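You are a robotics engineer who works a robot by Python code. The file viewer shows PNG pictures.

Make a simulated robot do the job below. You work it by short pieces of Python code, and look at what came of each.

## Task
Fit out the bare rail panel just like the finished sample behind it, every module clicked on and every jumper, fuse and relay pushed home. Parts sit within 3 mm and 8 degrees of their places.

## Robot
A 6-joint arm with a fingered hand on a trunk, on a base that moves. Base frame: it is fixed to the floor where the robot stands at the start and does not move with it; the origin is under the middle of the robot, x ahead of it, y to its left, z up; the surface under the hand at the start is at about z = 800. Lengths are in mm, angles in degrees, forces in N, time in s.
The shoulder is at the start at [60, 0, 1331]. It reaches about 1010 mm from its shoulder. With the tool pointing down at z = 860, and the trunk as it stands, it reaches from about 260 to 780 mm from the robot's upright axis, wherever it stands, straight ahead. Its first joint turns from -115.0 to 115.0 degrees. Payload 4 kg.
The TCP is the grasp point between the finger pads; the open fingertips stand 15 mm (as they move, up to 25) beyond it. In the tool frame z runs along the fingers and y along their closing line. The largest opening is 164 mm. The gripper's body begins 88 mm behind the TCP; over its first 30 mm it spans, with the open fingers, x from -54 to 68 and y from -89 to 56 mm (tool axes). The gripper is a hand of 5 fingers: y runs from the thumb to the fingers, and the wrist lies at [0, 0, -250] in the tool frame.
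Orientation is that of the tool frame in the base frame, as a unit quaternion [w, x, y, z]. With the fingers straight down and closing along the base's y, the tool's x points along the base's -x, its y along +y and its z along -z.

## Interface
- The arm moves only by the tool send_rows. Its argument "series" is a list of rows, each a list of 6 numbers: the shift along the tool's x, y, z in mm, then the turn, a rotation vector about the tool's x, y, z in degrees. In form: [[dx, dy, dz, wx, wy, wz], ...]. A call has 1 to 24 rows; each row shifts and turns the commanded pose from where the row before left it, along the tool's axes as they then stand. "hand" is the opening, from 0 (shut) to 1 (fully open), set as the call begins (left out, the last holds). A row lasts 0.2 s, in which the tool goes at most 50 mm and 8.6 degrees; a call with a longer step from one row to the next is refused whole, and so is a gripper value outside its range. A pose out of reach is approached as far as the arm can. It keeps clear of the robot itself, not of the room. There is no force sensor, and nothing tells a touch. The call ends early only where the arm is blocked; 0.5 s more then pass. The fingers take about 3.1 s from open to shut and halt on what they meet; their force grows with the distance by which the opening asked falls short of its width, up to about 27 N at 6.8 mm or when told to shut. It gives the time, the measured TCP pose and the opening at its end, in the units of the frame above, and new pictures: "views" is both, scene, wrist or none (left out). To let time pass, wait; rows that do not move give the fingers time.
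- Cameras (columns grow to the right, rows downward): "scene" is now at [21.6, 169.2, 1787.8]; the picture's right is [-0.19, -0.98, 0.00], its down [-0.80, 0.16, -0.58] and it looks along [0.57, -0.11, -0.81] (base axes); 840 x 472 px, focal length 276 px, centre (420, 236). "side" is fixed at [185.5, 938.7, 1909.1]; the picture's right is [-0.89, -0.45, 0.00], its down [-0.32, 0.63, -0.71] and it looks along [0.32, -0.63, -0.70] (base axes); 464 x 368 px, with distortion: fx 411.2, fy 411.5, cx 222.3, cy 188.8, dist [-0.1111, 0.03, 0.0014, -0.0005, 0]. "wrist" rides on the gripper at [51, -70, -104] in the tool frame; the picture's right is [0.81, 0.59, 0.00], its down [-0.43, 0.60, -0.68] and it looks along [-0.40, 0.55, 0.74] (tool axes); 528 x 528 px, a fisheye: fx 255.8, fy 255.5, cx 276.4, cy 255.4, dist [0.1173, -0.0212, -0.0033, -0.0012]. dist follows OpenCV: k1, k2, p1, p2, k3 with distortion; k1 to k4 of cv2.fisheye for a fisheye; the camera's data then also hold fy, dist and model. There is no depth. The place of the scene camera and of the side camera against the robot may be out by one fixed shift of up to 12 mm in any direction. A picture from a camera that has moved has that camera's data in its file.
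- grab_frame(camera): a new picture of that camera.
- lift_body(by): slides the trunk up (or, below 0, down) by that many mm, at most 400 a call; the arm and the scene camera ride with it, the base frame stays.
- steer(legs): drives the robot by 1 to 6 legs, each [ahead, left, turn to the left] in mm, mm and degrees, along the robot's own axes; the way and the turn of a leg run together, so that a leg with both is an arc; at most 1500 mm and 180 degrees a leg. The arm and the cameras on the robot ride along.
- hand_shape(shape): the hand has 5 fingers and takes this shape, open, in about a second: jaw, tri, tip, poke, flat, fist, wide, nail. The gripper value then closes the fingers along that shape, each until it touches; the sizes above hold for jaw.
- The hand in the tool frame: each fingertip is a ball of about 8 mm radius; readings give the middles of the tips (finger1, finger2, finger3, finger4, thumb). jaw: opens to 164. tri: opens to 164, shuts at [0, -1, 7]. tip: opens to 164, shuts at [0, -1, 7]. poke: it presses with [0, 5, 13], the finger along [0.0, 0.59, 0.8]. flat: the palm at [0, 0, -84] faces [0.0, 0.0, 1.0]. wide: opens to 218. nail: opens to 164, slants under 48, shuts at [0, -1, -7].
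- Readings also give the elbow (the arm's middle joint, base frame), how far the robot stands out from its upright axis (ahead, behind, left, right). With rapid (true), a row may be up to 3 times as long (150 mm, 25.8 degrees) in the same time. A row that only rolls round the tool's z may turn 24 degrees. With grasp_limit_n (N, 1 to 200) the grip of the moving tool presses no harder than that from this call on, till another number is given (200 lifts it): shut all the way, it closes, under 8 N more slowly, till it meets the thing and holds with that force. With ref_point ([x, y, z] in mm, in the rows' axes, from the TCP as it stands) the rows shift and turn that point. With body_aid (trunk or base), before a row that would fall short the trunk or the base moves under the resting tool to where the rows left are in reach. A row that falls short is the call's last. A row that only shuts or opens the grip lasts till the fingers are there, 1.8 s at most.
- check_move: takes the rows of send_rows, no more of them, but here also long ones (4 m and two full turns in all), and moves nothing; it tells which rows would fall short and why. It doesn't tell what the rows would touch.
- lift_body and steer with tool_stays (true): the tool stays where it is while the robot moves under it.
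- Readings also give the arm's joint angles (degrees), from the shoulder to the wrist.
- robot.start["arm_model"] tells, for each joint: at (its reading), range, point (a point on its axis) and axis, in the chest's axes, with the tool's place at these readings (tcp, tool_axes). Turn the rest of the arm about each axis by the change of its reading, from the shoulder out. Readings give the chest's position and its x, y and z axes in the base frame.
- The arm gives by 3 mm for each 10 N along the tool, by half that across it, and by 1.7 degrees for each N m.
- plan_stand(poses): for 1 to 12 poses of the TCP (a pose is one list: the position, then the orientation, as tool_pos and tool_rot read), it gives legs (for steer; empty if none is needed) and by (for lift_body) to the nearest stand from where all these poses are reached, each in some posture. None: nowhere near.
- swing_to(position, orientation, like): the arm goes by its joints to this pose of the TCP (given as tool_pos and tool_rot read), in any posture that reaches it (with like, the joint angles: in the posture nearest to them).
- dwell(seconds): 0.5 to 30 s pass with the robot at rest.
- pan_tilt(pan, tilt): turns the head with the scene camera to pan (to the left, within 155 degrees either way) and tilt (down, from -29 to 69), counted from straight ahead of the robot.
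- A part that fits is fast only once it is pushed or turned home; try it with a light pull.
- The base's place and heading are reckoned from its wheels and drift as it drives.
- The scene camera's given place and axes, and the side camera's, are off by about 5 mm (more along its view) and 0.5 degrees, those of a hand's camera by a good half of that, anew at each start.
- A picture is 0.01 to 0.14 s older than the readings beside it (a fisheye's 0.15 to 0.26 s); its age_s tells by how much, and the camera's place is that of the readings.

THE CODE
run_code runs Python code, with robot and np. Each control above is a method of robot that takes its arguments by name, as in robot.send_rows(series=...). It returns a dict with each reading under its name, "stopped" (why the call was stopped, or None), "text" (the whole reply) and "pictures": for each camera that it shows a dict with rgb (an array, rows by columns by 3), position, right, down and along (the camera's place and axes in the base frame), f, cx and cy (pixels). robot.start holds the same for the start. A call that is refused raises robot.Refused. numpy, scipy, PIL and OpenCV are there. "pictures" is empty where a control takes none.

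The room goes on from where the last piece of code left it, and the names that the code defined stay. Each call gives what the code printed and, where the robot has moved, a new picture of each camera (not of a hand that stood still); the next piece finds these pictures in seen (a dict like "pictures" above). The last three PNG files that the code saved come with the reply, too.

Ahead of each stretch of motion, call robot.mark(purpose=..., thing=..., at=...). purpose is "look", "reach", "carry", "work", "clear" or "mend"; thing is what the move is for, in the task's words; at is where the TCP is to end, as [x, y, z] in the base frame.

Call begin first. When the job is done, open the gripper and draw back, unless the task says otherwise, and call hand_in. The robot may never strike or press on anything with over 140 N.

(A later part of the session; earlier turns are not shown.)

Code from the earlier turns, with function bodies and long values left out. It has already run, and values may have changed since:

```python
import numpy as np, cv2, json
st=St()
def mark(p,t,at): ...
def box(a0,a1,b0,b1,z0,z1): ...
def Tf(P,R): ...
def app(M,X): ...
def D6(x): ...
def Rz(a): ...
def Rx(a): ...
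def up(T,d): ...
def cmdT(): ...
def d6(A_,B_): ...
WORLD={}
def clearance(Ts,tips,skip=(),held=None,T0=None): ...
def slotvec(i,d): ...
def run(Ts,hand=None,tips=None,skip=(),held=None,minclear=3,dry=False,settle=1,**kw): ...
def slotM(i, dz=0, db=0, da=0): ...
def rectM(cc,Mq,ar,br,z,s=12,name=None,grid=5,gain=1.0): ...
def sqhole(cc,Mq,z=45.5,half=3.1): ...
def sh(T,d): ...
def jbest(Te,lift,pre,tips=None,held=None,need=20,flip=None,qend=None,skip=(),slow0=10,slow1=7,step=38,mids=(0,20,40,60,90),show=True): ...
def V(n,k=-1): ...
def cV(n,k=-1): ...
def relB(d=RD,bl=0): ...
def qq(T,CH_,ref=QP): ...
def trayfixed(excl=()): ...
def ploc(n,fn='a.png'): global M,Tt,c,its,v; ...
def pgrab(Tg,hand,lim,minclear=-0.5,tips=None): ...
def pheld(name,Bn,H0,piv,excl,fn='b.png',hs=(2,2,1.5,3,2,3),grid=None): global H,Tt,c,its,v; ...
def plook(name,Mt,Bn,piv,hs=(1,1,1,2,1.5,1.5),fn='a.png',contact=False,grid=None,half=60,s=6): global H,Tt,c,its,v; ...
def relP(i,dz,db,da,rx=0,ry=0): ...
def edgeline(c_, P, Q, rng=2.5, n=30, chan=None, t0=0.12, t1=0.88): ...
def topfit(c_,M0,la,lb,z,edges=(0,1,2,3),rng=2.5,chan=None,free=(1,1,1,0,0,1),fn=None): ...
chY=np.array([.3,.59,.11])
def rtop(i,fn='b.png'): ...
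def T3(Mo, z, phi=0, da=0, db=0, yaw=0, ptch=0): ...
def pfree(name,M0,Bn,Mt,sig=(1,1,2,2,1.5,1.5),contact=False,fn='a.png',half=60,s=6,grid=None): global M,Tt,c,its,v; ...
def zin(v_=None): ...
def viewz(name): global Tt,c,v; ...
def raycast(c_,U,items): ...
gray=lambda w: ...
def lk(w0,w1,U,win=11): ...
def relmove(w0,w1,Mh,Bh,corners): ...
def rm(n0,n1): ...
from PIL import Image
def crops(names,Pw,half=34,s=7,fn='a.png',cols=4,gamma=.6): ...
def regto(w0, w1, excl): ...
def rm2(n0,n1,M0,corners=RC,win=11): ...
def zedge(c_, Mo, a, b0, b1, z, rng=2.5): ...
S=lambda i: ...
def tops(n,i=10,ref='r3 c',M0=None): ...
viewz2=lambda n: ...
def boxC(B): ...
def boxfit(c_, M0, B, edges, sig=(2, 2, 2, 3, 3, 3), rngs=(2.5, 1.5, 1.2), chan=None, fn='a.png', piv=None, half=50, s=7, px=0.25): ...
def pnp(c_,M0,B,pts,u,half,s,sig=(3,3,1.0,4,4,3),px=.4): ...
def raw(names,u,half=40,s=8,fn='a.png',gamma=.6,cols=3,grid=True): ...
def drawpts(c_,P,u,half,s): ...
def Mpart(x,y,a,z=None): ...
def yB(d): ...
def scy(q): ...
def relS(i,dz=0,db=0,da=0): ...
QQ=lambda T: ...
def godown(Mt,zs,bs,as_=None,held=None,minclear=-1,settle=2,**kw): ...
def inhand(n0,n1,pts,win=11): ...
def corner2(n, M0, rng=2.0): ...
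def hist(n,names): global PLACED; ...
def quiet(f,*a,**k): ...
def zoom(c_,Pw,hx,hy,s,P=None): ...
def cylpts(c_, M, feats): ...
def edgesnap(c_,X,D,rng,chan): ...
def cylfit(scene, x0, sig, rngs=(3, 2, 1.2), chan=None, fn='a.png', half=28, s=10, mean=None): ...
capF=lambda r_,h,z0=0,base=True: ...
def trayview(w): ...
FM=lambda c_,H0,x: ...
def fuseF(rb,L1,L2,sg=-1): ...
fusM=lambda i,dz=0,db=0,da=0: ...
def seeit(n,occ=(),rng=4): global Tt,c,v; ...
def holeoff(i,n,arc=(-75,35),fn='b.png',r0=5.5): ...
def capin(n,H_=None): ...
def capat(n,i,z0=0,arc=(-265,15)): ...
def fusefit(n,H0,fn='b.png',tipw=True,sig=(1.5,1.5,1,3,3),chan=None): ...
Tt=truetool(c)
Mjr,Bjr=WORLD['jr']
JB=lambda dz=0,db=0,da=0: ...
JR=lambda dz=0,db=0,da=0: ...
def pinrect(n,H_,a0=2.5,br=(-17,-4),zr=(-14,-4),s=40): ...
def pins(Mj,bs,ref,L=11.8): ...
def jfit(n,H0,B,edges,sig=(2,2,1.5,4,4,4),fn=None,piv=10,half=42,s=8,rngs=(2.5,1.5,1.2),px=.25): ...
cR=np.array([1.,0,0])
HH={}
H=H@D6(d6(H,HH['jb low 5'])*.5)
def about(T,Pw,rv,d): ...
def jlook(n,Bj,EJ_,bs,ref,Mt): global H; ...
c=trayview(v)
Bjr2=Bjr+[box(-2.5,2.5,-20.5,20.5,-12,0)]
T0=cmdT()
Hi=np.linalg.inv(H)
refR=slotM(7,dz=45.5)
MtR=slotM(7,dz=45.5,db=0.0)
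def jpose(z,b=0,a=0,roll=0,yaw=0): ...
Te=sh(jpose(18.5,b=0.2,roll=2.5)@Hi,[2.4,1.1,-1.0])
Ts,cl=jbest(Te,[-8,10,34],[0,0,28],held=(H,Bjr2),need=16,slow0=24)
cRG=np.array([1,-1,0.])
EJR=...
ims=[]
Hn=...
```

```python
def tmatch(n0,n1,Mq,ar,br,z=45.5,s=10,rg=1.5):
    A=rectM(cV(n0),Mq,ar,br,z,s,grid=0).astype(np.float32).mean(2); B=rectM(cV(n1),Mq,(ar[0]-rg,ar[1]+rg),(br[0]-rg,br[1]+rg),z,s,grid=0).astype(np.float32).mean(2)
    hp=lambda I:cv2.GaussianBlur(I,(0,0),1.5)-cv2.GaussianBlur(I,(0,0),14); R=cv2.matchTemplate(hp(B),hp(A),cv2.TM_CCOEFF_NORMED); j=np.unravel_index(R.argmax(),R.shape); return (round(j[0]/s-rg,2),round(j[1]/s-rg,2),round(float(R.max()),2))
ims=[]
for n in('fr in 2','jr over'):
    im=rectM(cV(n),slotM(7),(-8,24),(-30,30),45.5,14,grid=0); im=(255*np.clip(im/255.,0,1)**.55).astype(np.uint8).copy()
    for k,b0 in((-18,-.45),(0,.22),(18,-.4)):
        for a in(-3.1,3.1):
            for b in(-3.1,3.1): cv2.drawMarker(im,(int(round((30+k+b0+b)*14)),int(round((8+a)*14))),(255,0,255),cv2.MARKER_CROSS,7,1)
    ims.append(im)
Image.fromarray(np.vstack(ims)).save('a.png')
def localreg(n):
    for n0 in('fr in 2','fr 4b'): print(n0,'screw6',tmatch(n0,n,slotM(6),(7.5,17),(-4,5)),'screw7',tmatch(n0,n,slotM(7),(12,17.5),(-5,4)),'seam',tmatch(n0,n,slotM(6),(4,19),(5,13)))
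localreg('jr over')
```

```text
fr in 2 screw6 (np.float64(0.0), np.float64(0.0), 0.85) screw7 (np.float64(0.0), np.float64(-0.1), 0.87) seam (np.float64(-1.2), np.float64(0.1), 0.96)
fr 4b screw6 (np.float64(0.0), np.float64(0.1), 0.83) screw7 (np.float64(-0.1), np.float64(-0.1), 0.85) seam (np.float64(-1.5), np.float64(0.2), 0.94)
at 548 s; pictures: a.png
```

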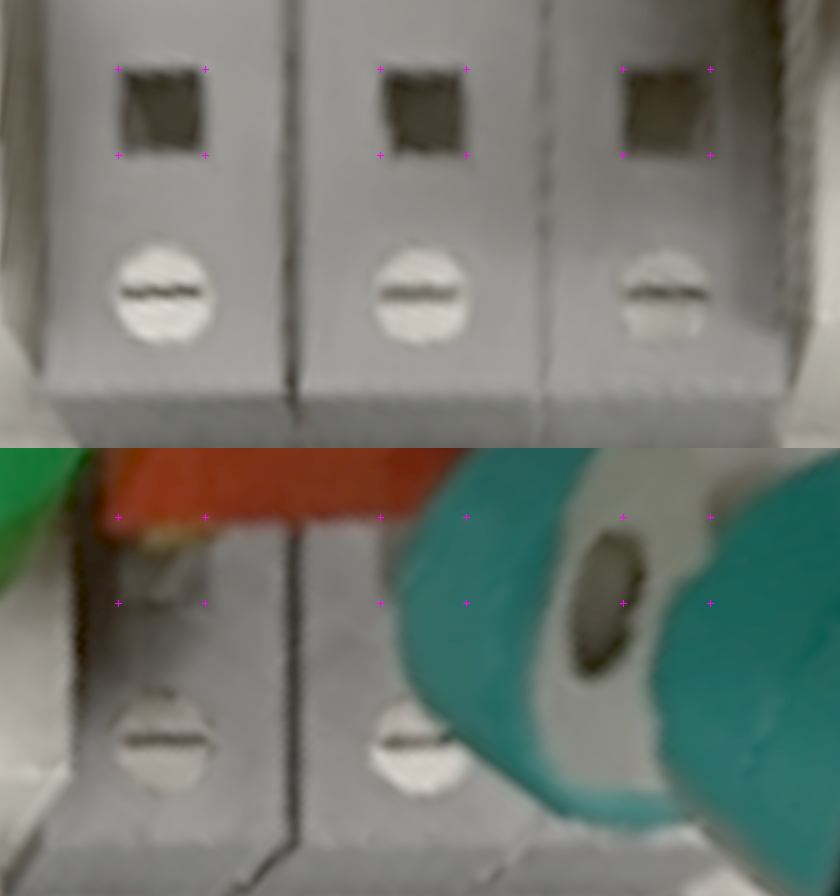

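```python
H=H@D6(d6(H,HH['jr over'])*.5)
T0=cmdT(); run([sh(T0,slotvec(7,[0,0.5,-2.0])),sh(T0,slotvec(7,[0,0.6,-4.0]))],settle=2,minclear=-1)
jlook('jr low',Bjr,EJR,(-18,0,18),refR,MtR); localreg('jr low')
```

```text
2 rows; jmargin [105, 53, 15, 150, 67, 165] maxstep [0, 1, 1, 0, 0, 1] min|q6| 13 end [7, 35, 132, -14, 13, 7] | clear [(4.4, 'y', 'f4', '6/6'), (12.3, 'fg', 'f2', '6/6'), (16.0, 'pe', 'f1', '6/6')]
t 549.3 cmd [475.2 122.5 886.8] err [-0.8 -0.6  0.8] rot [-0.23 -0.06  0.06] grip 12.6 chest z 1252.7
fit n=2012 median 0.29 px, inliers 0.82
dv [-0.03 -2.47 -0.36 -0.08 -0.35 -0.2 ] dh [-0.28 -0.06  0.26  0.78 -0.24  0.58] sd [0.23 0.17 0.43 0.54 0.48 0.3 ]
VS PLACE [ 0.42 -0.33 14.51  4.7   0.15  0.05] true-cmd [-3.11 -0.07  1.  ] tips in part [[29.2, -93.4, 16.7], [-10.9, -9.2, 11.6], [-10.8, 7.7, 12.1], [30.5, 91.9, 13.1], [13.3, -1.3, 11.4]]
  efit [[0.4, -17.3, 1.27], [0.39, 0.63, 2.75], [0.38, 18.57, 4.22]]
  jfit [ 0.24 -0.24 14.18  4.98  0.5  -0.34] [[0.02, -17.15, 0.86], [0.14, 0.78, 2.42], [0.25, 18.72, 3.98]] [0.11, 0.4, -0.07, 0.13, -0.07, -0.13, 0.29, -0.09, 0.01]
fr in 2 screw6 (np.float64(0.0), np.float64(-0.3), 0.79) screw7 (np.float64(0.0), np.float64(-0.3), 0.83) seam (np.float64(0.7), np.float64(0.0), 0.94)
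fr 4b screw6 (np.float64(-0.1), np.float64(-0.2), 0.78) screw7 (np.float64(-0.1), np.float64(-0.4), 0.78) seam (np.float64(-1.2), np.float64(0.0), 0.93)
at 549 s; pictures: scene, wrist, side, b.png, a.png
```

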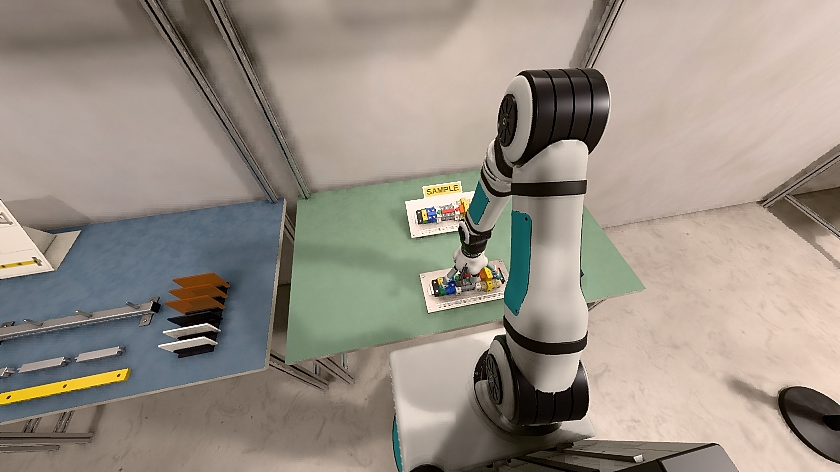

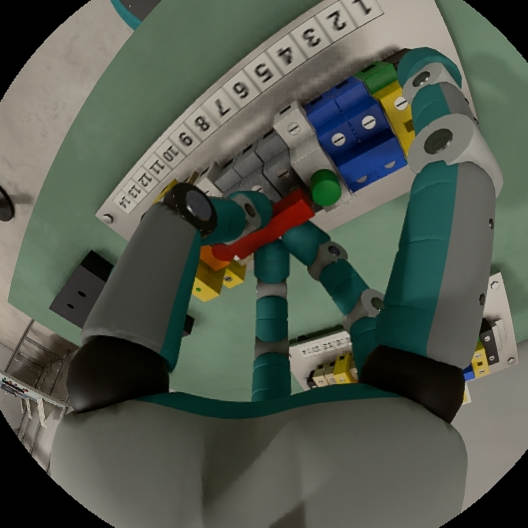

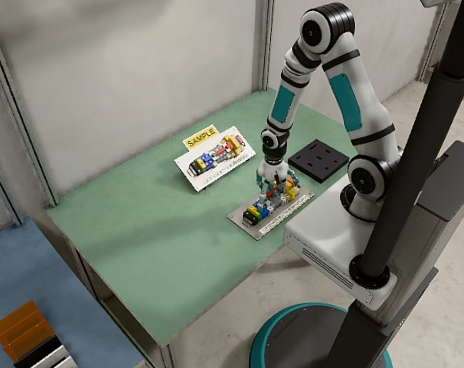

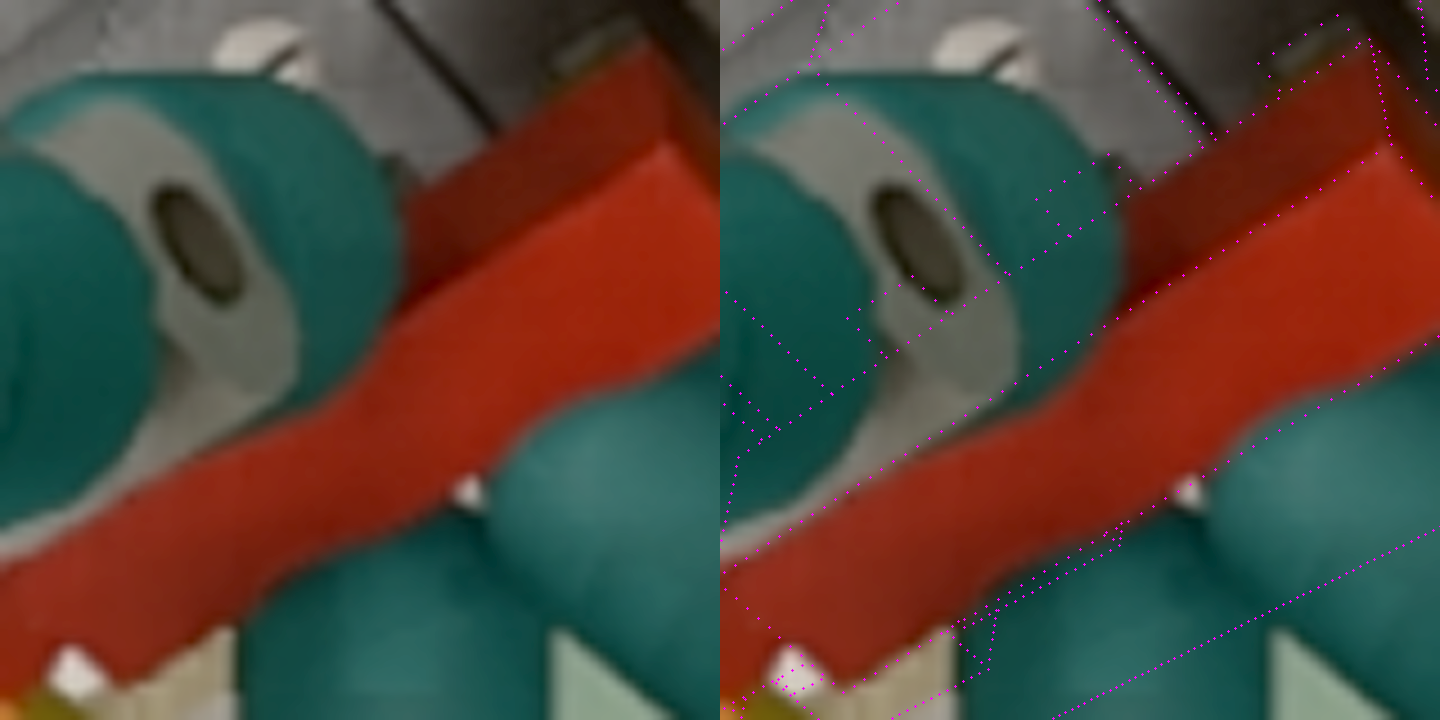

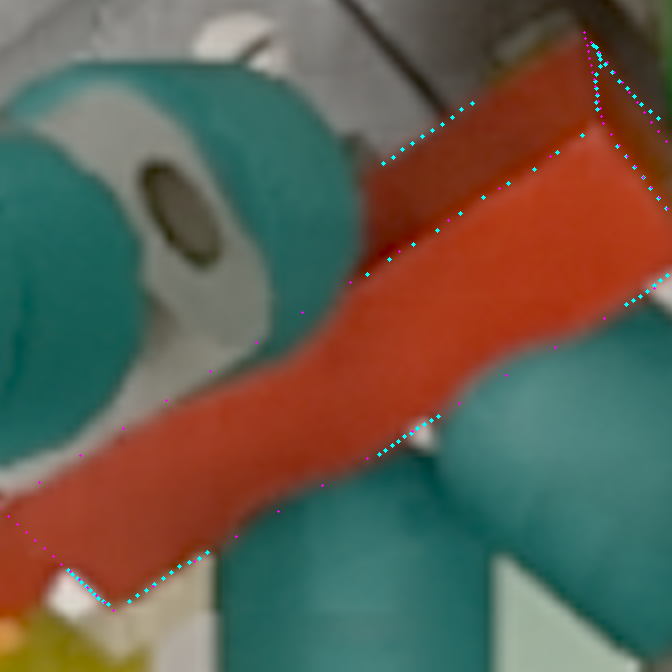

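```python
def holeview(ns,fn='a.png'):
    ims=[]
    for n in ns:
        im=rectM(cV(n),slotM(7),(-5,8),(-26,4),45.5,40,grid=0); im=(255*np.clip(im/130.,0,1)**.7).astype(np.uint8).copy()
        for b in range(-25,4):
            cv2.line(im,(int((26+b)*40),0),(int((26+b)*40),10 if b%5 else 25),(255,255,0),1)
        for k,b0 in((-18,-.45),(0,.22)):
            for a in(-3.1,3.1):
                for b in(-3.1,3.1): cv2.drawMarker(im,(int(round((26+k+b0+b)*40)),int(round((5+a)*40))),(255,0,255),cv2.MARKER_CROSS,9,1)
        ims.append(im)
    Image.fromarray(np.vstack(ims)).save(fn)
holeview(['jr over','jr low'])
for n in('jr over','jr low'): print(app(np.linalg.inv(refR),[cV(n)['position']]).round(1))
```

```text
[[ 63.7 -61.6 136. ]]
[[ 64.1 -60.  131.7]]
at 549 s; pictures: a.png
```

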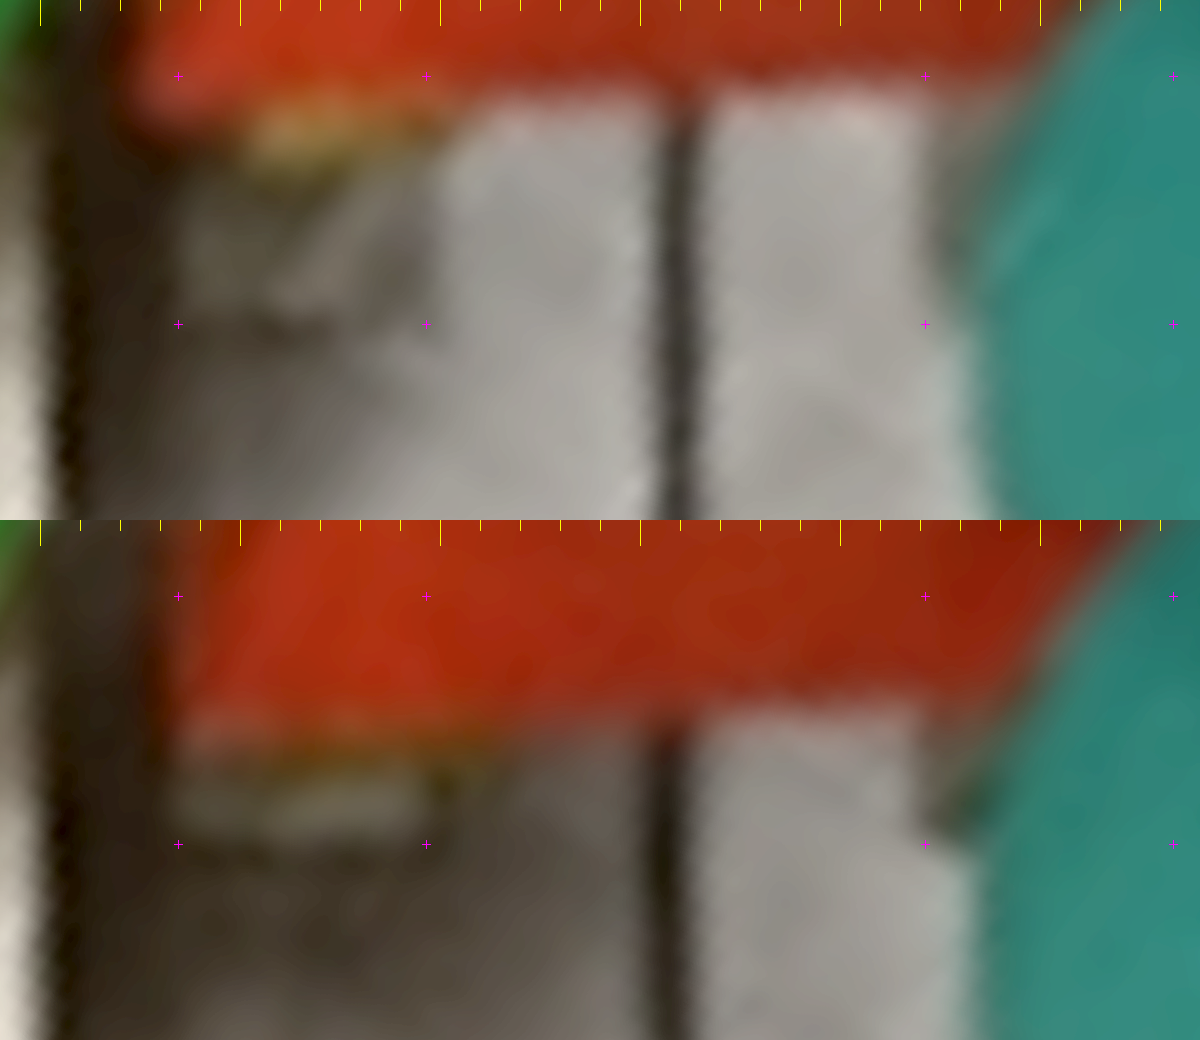

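```python
T0=cmdT(); run([sh(T0,slotvec(7,[0,-1.35,0]))],settle=2,minclear=-1)
def jlook(n,Bj,EJ_,bs,ref,Mt):
    global H
    plook(n,Mt,Bj,10,hs=(1,1,1,3,2,3),half=52,s=7,fn='b.png'); Ha=H.copy(); print('  efit',pins(Tt@Ha,bs,ref))
    Hb,res,im=jfit(n,Ha,Bj,EJ_); print('  jfit',np.round(d6(Mt,Tt@Hb),2),pins(Tt@Hb,bs,ref)); H=Ha@D6(d6(Ha,Hb)*.5)
jlook('jr low 2',Bjr,EJR,(-18,0,18),refR,MtR); localreg('jr low 2'); holeview(['jr low','jr low 2'])
```

```text
1 rows; jmargin [105, 53, 15, 150, 68, 165] maxstep [0, 1, 1, 1, 0, 0] min|q6| 13 end [7, 35, 132, -14, 13, 7] | clear [(3.5, 'y', 'f4', '3/3'), (10.8, 'fg', 'f2', '3/3'), (15.2, 'w2', 'f2', '3/3')]
t 550.0 cmd [475.2 123.9 886.8] err [ 0.5 -0.2 -1.1] rot [-0.23 -0.06  0.06] grip 12.6 chest z 1252.7
fit n=2043 median 0.28 px, inliers 0.82
dv [-0.4  -3.01 -0.43 -0.1  -0.35 -0.24] dh [ 0.08 -0.09  0.26 -0.41  0.03  0.35] sd [0.22 0.15 0.41 0.51 0.49 0.29]
VS PLACE [ 0.29 -1.35 13.85  4.44  0.35  0.22] true-cmd [-3.   -0.53  0.26] tips in part [[28.9, -93.4, 16.2], [-11.0, -9.1, 11.4], [-10.8, 7.8, 12.0], [30.7, 91.9, 13.6], [13.2, -1.3, 11.3]]
  efit [[0.28, -18.38, 0.69], [0.21, -0.44, 2.09], [0.15, 17.51, 3.48]]
  jfit [ 0.02 -0.94 13.24  5.18  0.32 -0.38] [[-0.17, -17.8, -0.14], [-0.04, 0.13, 1.48], [0.08, 18.05, 3.11]]
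fr in 2 screw6 (np.float64(0.0), np.float64(-0.1), 0.79) screw7 (np.float64(0.2), np.float64(-0.4), 0.63) seam (np.float64(1.3), np.float64(-0.1), 0.95)
fr 4b screw6 (np.float64(-0.1), np.float64(-0.2), 0.77) screw7 (np.float64(0.0), np.float64(-0.3), 0.65) seam (np.float64(-1.3), np.float64(-0.1), 0.94)
at 550 s; pictures: scene, wrist, side, b.png, a.png
```

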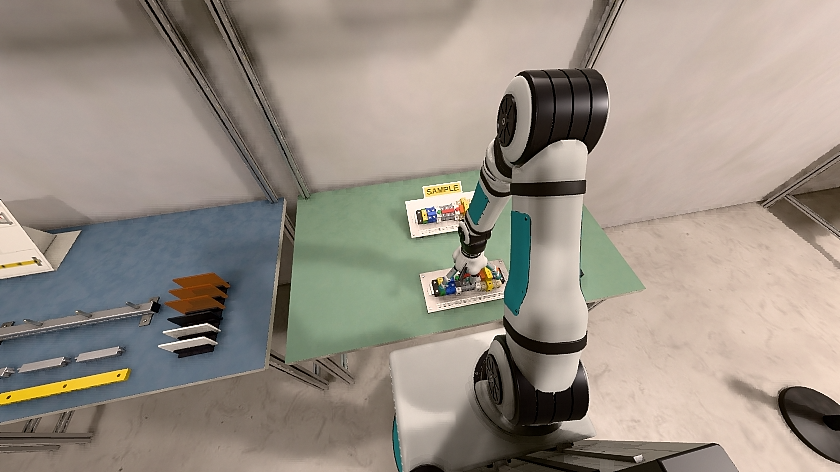

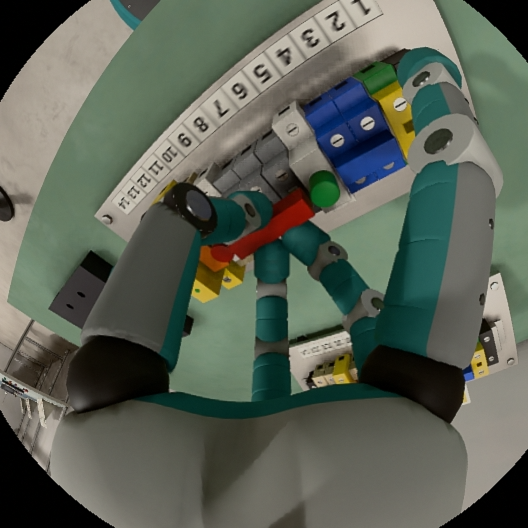

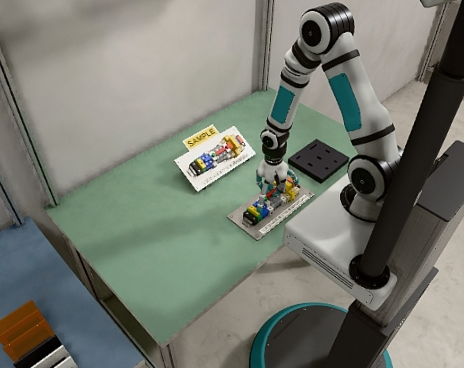

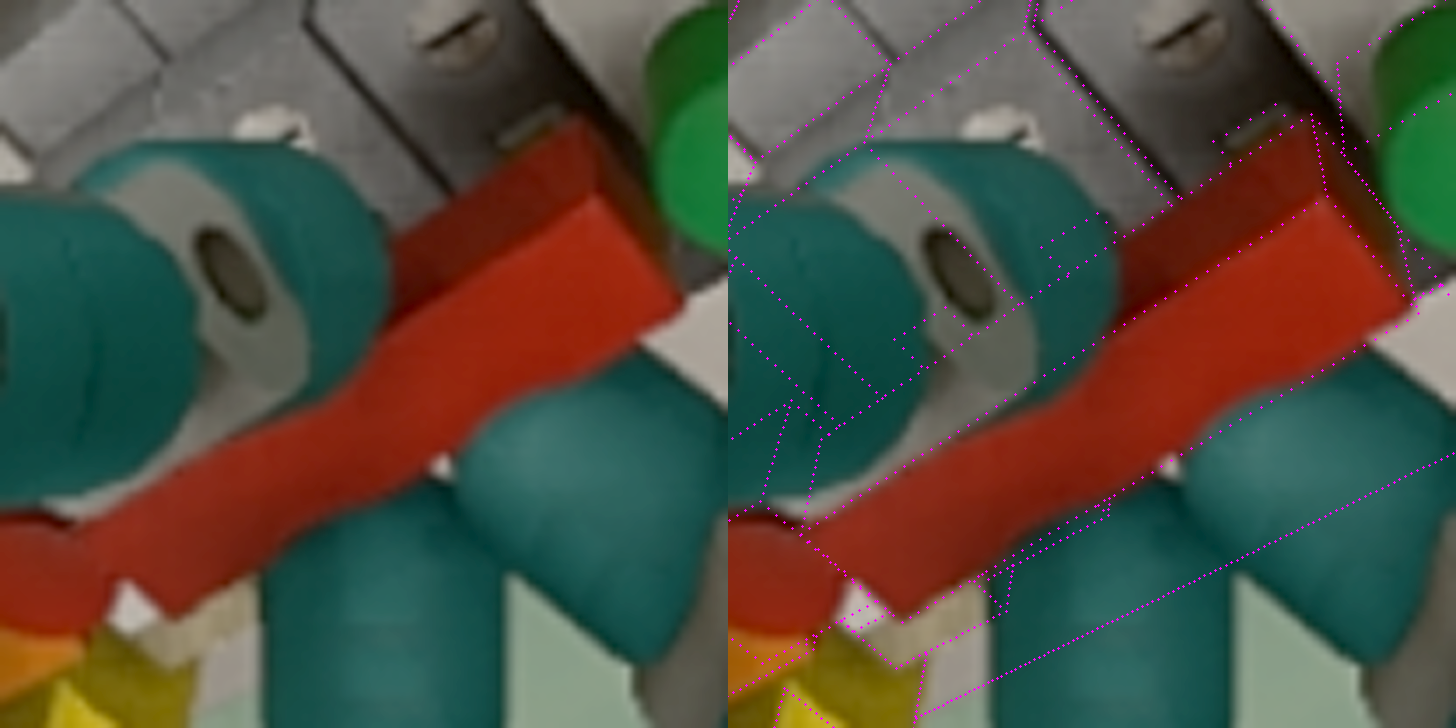

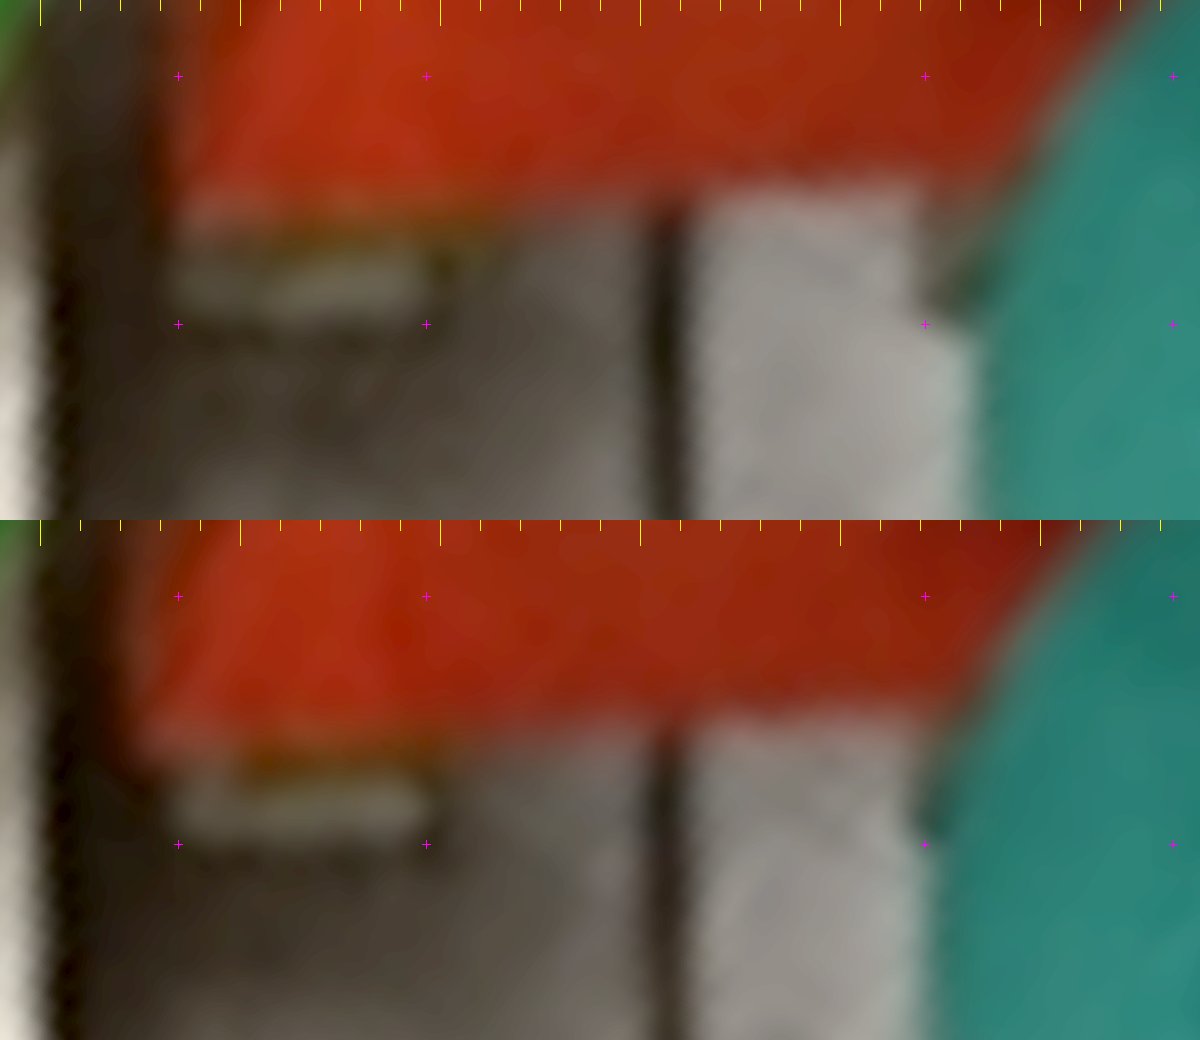

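```python
T0=cmdT(); d_=slotvec(7,[0.1,-0.6,0]); run([sh(T0,d_),sh(T0,d_+[0,0,-1.3])],settle=2,minclear=-1)
jlook('jr low 3',Bjr,EJR,(-18,0,18),refR,MtR); localreg('jr low 3'); holeview(['jr low 2','jr low 3'])
```

```text
2 rows; jmargin [105, 53, 15, 150, 68, 164] maxstep [0, 1, 1, 1, 0, 1] min|q6| 13 end [7, 35, 132, -14, 13, 8] | clear [(2.3, 'y', 'f4', '6/6'), (9.9, 'fg', 'f2', '6/6'), (13.8, 'w2', 'f2', '6/6')]
t 550.9 cmd [475.1 124.5 885.5] err [-0.7 -1.8 -0.5] rot [-0.23 -0.06  0.06] grip 12.7 chest z 1252.7
fit n=1969 median 0.29 px, inliers 0.81
dv [-0.51 -2.76 -0.68 -0.09 -0.36 -0.21] dh [-0.31 -0.   -0.22 -1.05 -0.63  0.34] sd [0.27 0.16 0.52 0.53 0.5  0.29]
VS PLACE [ 0.34 -1.35 12.68  3.71 -0.29  0.22] true-cmd [-3.28 -1.1   0.93] tips in part [[29.4, -93.6, 15.3], [-10.0, -8.5, 12.2], [-10.3, 7.7, 12.8], [31.3, 91.7, 14.9], [13.7, -1.4, 11.7]]
  efit [[0.47, -18.54, -0.26], [0.39, -0.58, 0.91], [0.32, 17.38, 2.07]]
  jfit [ 0.54 -1.22 13.    4.47  0.19 -0.5 ] [[0.34, -18.24, -0.16], [0.5, -0.3, 1.24], [0.66, 17.65, 2.64]]
fr in 2 screw6 (np.float64(0.0), np.float64(0.0), 0.68) screw7 (np.float64(0.3), np.float64(-0.5), 0.45) seam (np.float64(1.3), np.float64(0.0), 0.93)
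fr 4b screw6 (np.float64(-0.1), np.float64(-0.1), 0.66) screw7 (np.float64(0.0), np.float64(-0.3), 0.52) seam (np.float64(-0.4), np.float64(0.0), 0.92)
at 551 s; pictures: scene, wrist, side, b.png, a.png
```

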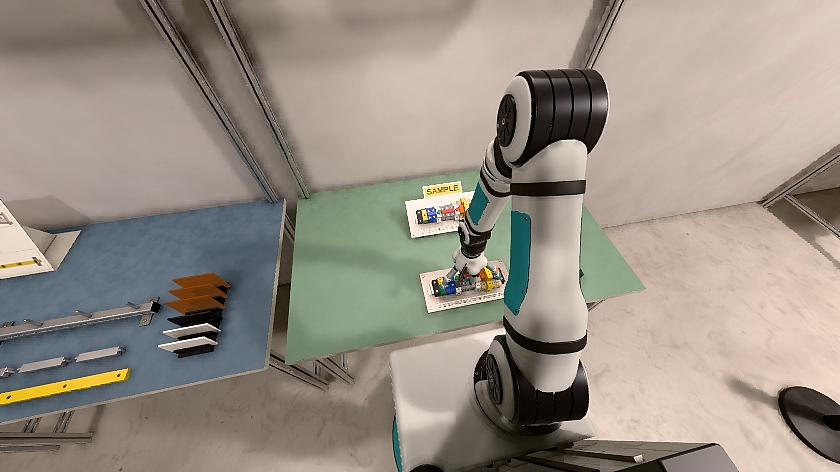

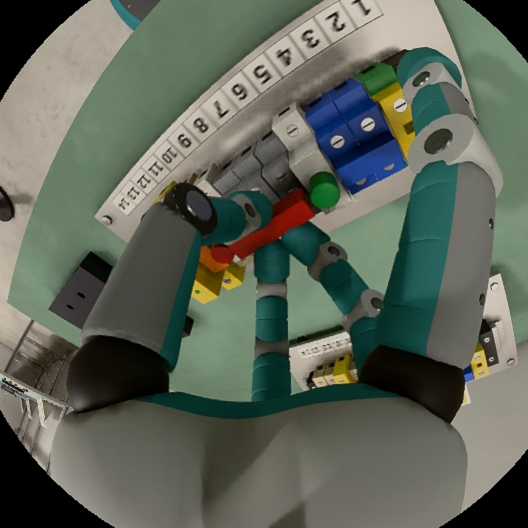

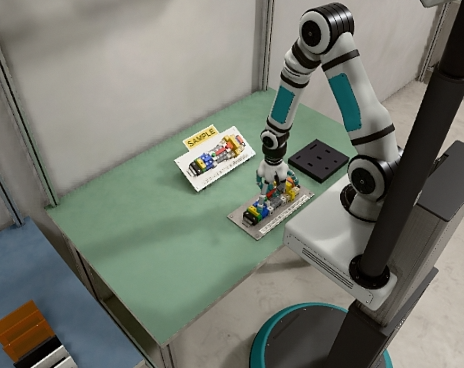

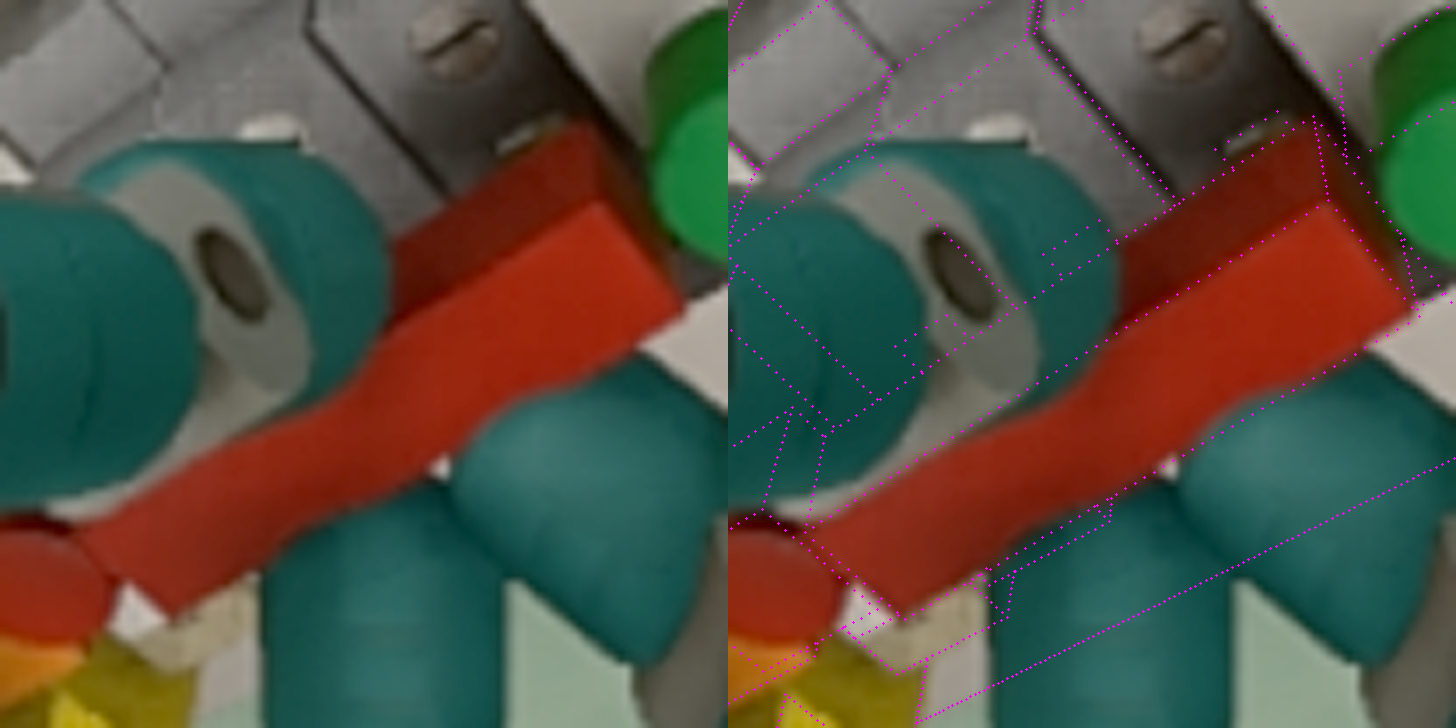

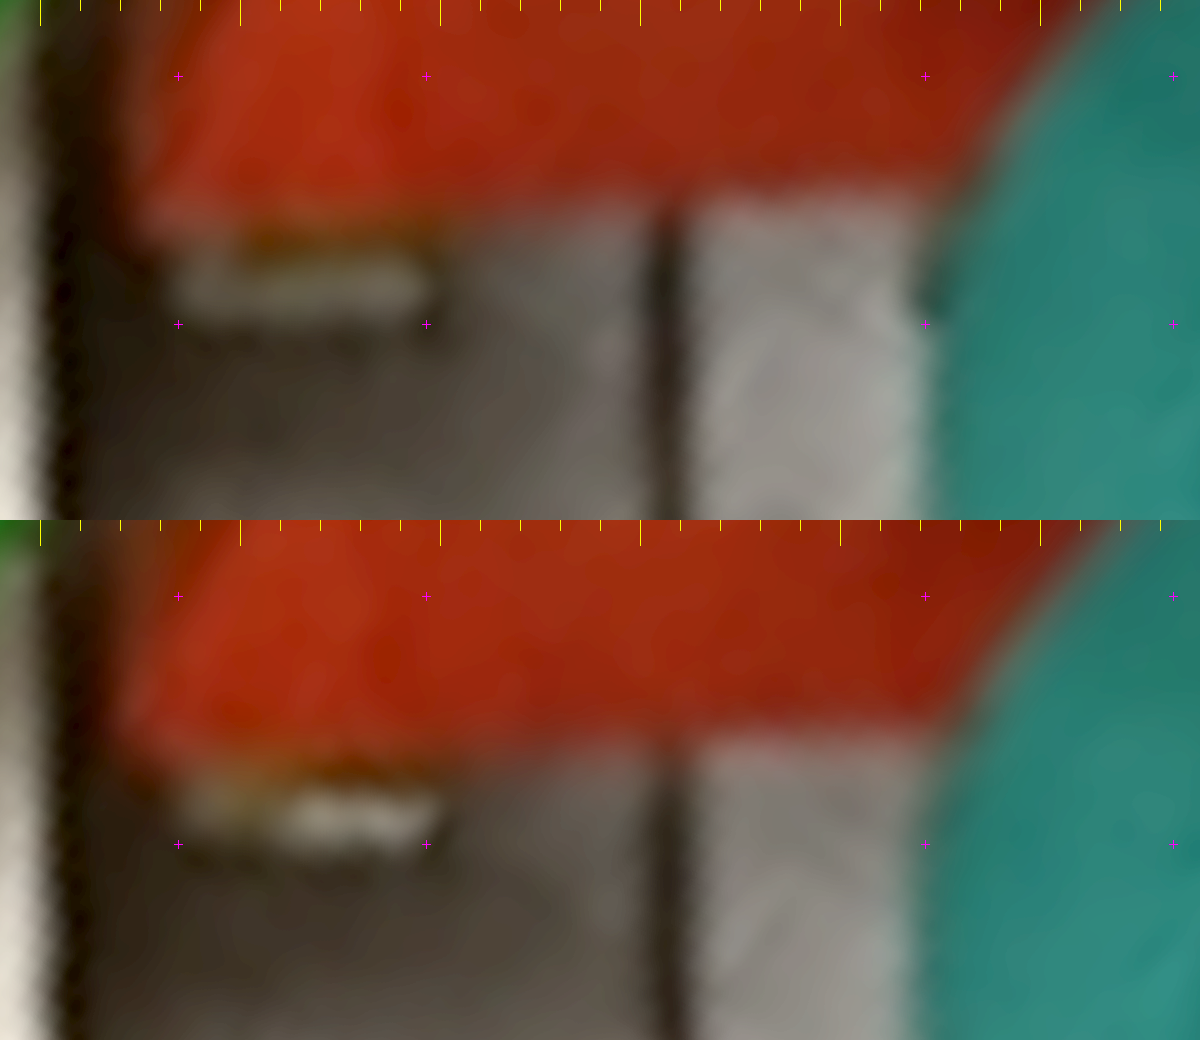

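```python
T0=cmdT(); d_=slotvec(7,[-0.4,0,0]); run([sh(T0,d_),sh(T0,d_+[0,0,-1.6])],settle=2,minclear=-1)
jlook('jr low 4',Bjr,EJR,(-18,0,18),refR,MtR); localreg('jr low 4'); holeview(['jr low 3','jr low 4'])
```

```text
2 rows; jmargin [105, 53, 15, 150, 68, 164] maxstep [0, 1, 1, 1, 0, 1] min|q6| 13 end [7, 35, 132, -14, 13, 8] | clear [(1.2, 'y', 'f4', '6/6'), (9.9, 'fg', 'f2', '6/6'), (13.1, 'pe', 'f1', '6/6')]
t 551.8 cmd [475.5 124.5 883.9] err [-0.3 -1.1 -0.8] rot [-0.23 -0.06  0.06] grip 12.7 chest z 1252.7
fit n=2089 median 0.28 px, inliers 0.81
dv [-0.5  -2.47 -0.51 -0.02 -0.23 -0.23] dh [-0.51  0.32 -0.08  0.28 -0.55  0.  ] sd [0.29 0.23 0.55 0.65 0.51 0.4 ]
VS PLACE [-1.21 -1.31 10.87  4.27 -0.66 -0.14] true-cmd [-2.43 -0.74  0.61] tips in part [[30.4, -93.7, 16.2], [-9.6, -8.9, 12.3], [-10.0, 7.3, 12.7], [31.1, 91.6, 13.6], [14.1, -1.6, 11.6]]
  efit [[-1.11, -18.38, -2.24], [-1.08, -0.43, -0.9], [-1.04, 17.52, 0.44]]
  jfit [-0.93 -1.46 11.04  4.03 -0.13 -1.03] [[-1.22, -18.58, -1.99], [-0.9, -0.63, -0.73], [-0.58, 17.32, 0.54]]
fr in 2 screw6 (np.float64(0.0), np.float64(0.3), 0.81) screw7 (np.float64(0.4), np.float64(-0.2), 0.41) seam (np.float64(1.1), np.float64(0.2), 0.92)
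fr 4b screw6 (np.float64(-0.1), np.float64(0.2), 0.78) screw7 (np.float64(0.1), np.float64(-0.2), 0.47) seam (np.float64(0.7), np.float64(0.2), 0.9)
at 552 s; pictures: scene, wrist, side, b.png, a.png
```

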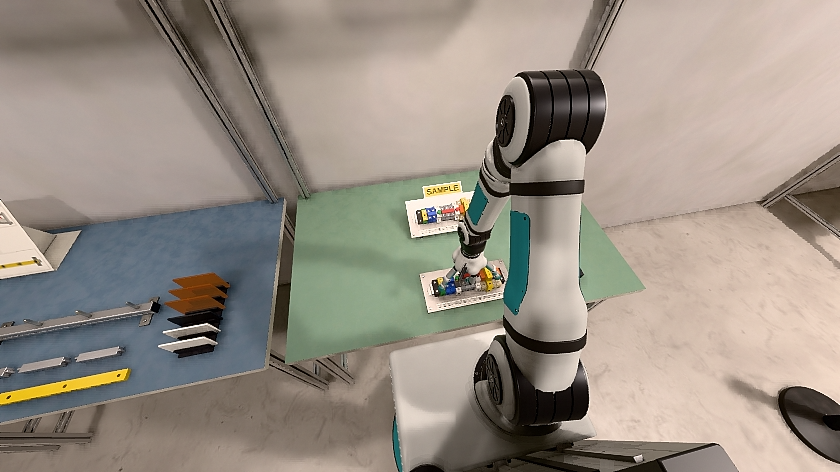

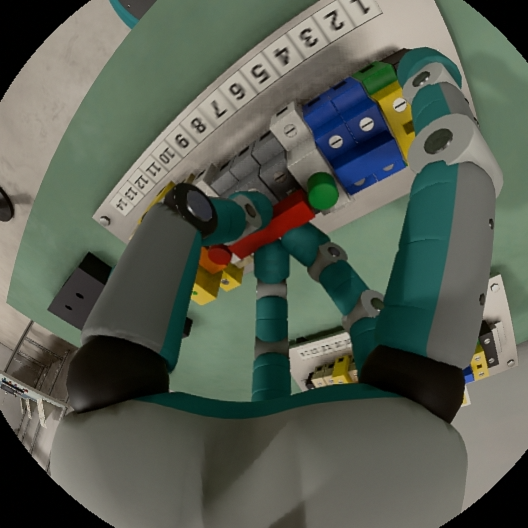

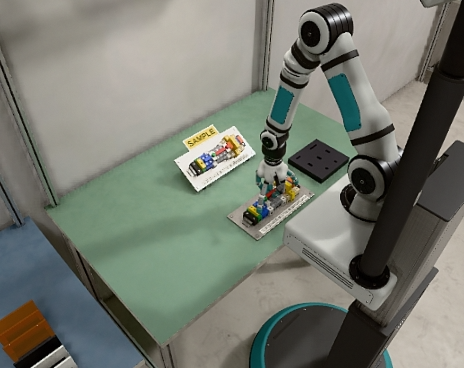

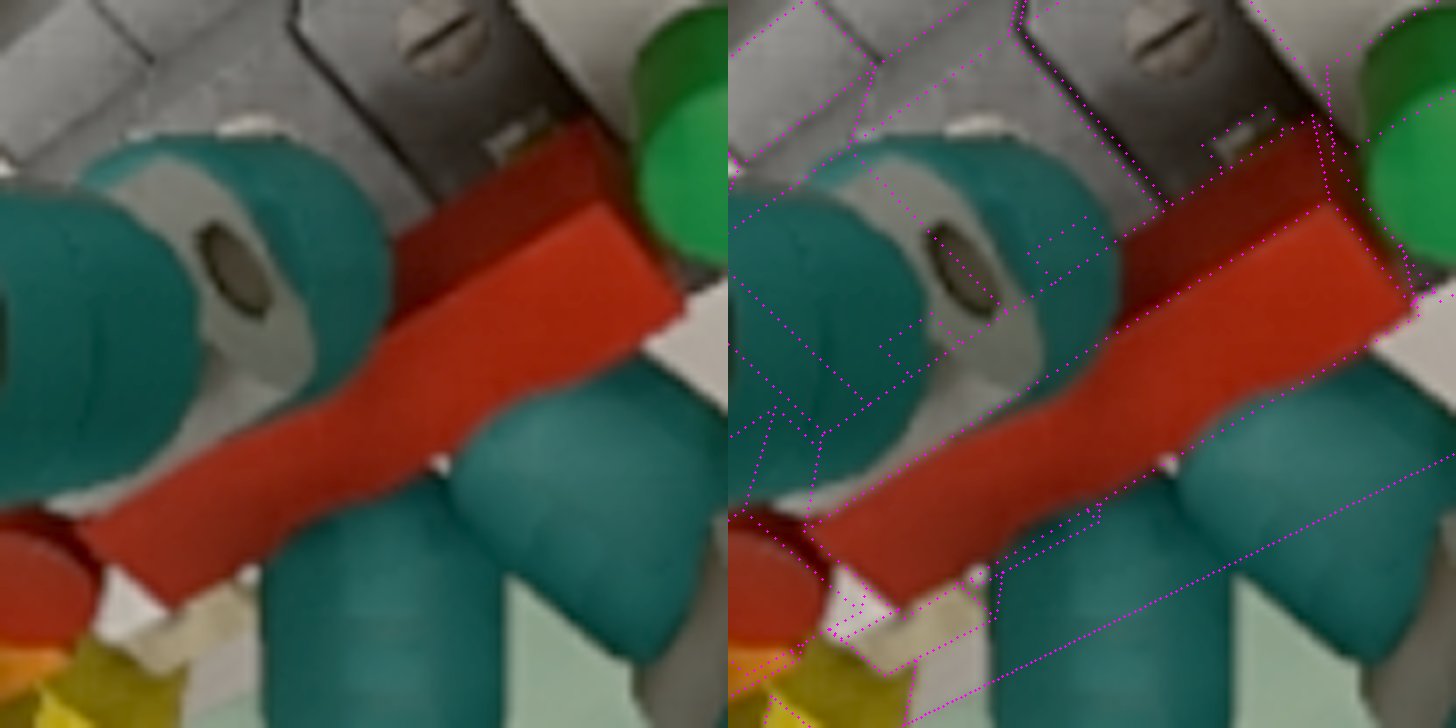

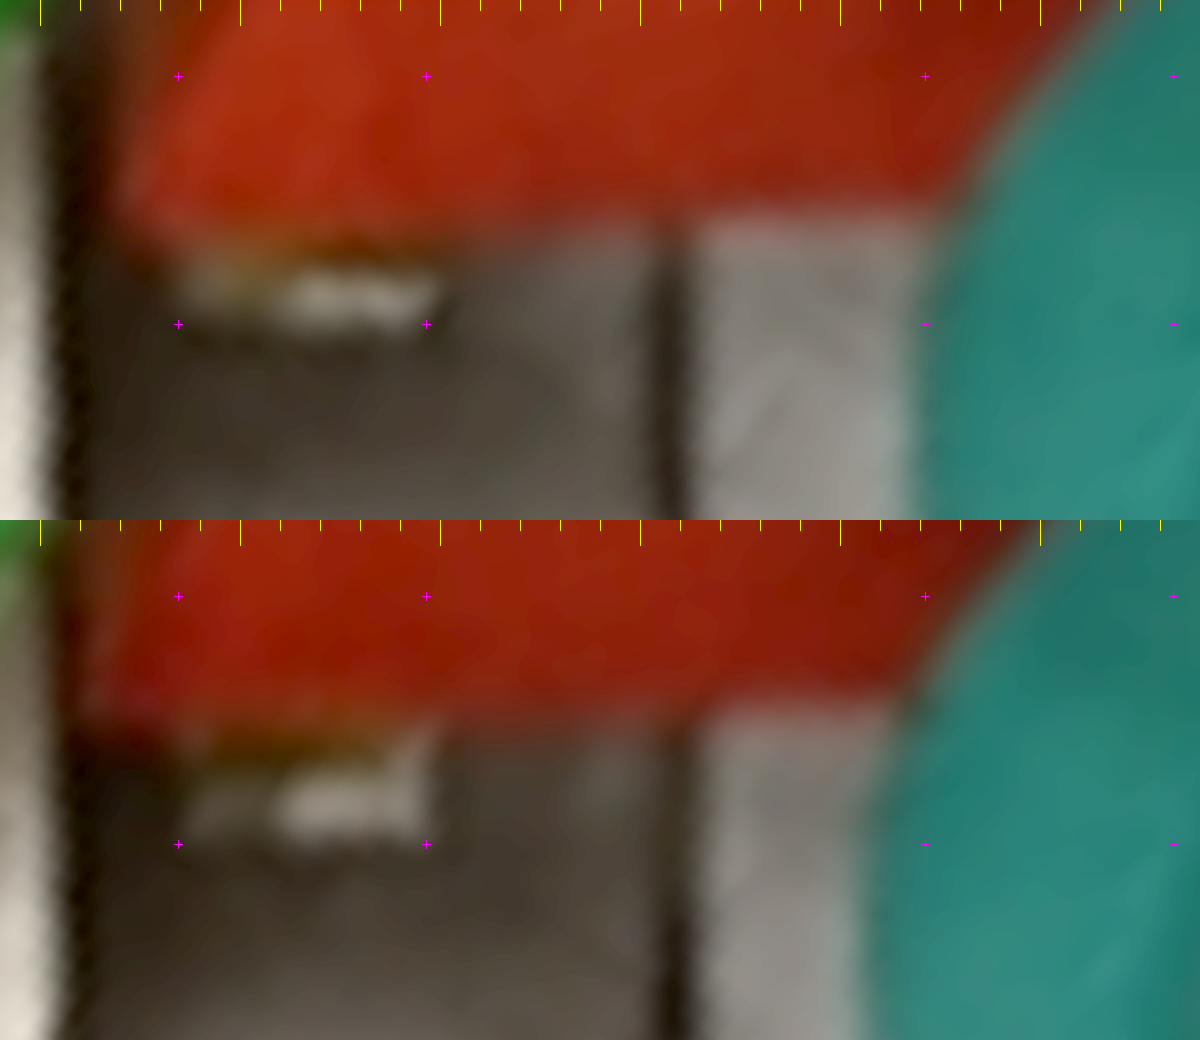

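```python
T0=cmdT(); d_=slotvec(7,[0.65,0.5,0]); run([sh(T0,d_),sh(T0,d_+[0,0,-0.8])],settle=2,minclear=-1)
jlook('jr low 5',Bjr,EJR,(-18,0,18),refR,MtR); localreg('jr low 5'); holeview(['jr low 4','jr low 5'])
```

```text
2 rows; jmargin [105, 53, 15, 149, 68, 164] maxstep [0, 1, 0, 1, 0, 1] min|q6| 13 end [7, 35, 132, -15, 13, 8] | clear [(1.4, 'y', 'f4', '1/6'), (9.9, 'fg', 'f2', '6/6'), (12.5, 'pe', 'f1', '6/6')]
t 552.8 cmd [474.9 124.  883.1] err [-1.9 -0.8 -0.5] rot [-0.23 -0.06  0.06] grip 12.7 chest z 1252.7
fit n=1961 median 0.28 px, inliers 0.83
dv [-0.8  -2.68 -0.58 -0.17 -0.39 -0.19] dh [ 0.05 -0.18  0.6  -0.31  0.32  0.58] sd [0.29 0.21 0.53 0.63 0.55 0.39]
VS PLACE [ 0.44 -0.85 10.74  3.96  0.04 -0.03] true-cmd [-3.34 -1.01  0.61] tips in part [[29.9, -93.6, 15.1], [-9.8, -8.6, 11.4], [-10.2, 7.6, 12.0], [31.0, 91.7, 13.9], [13.8, -1.4, 11.0]]
  efit [[0.42, -17.99, -2.27], [0.43, -0.03, -1.03], [0.44, 17.93, 0.21]]
  jfit [ 0.59 -0.7  10.28  3.89  0.15 -1.26] [[0.17, -17.85, -2.72], [0.57, 0.1, -1.5], [0.97, 18.05, -0.27]]
fr in 2 screw6 (np.float64(0.1), np.float64(-0.4), 0.62) screw7 (np.float64(-0.2), np.float64(-1.2), 0.23) seam (np.float64(0.1), np.float64(-0.1), 0.91)
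fr 4b screw6 (np.float64(0.0), np.float64(-0.3), 0.58) screw7 (np.float64(-0.2), np.float64(-1.3), 0.28) seam (np.float64(0.5), np.float64(0.0), 0.9)
at 553 s; pictures: scene, wrist, side, b.png, a.png
```

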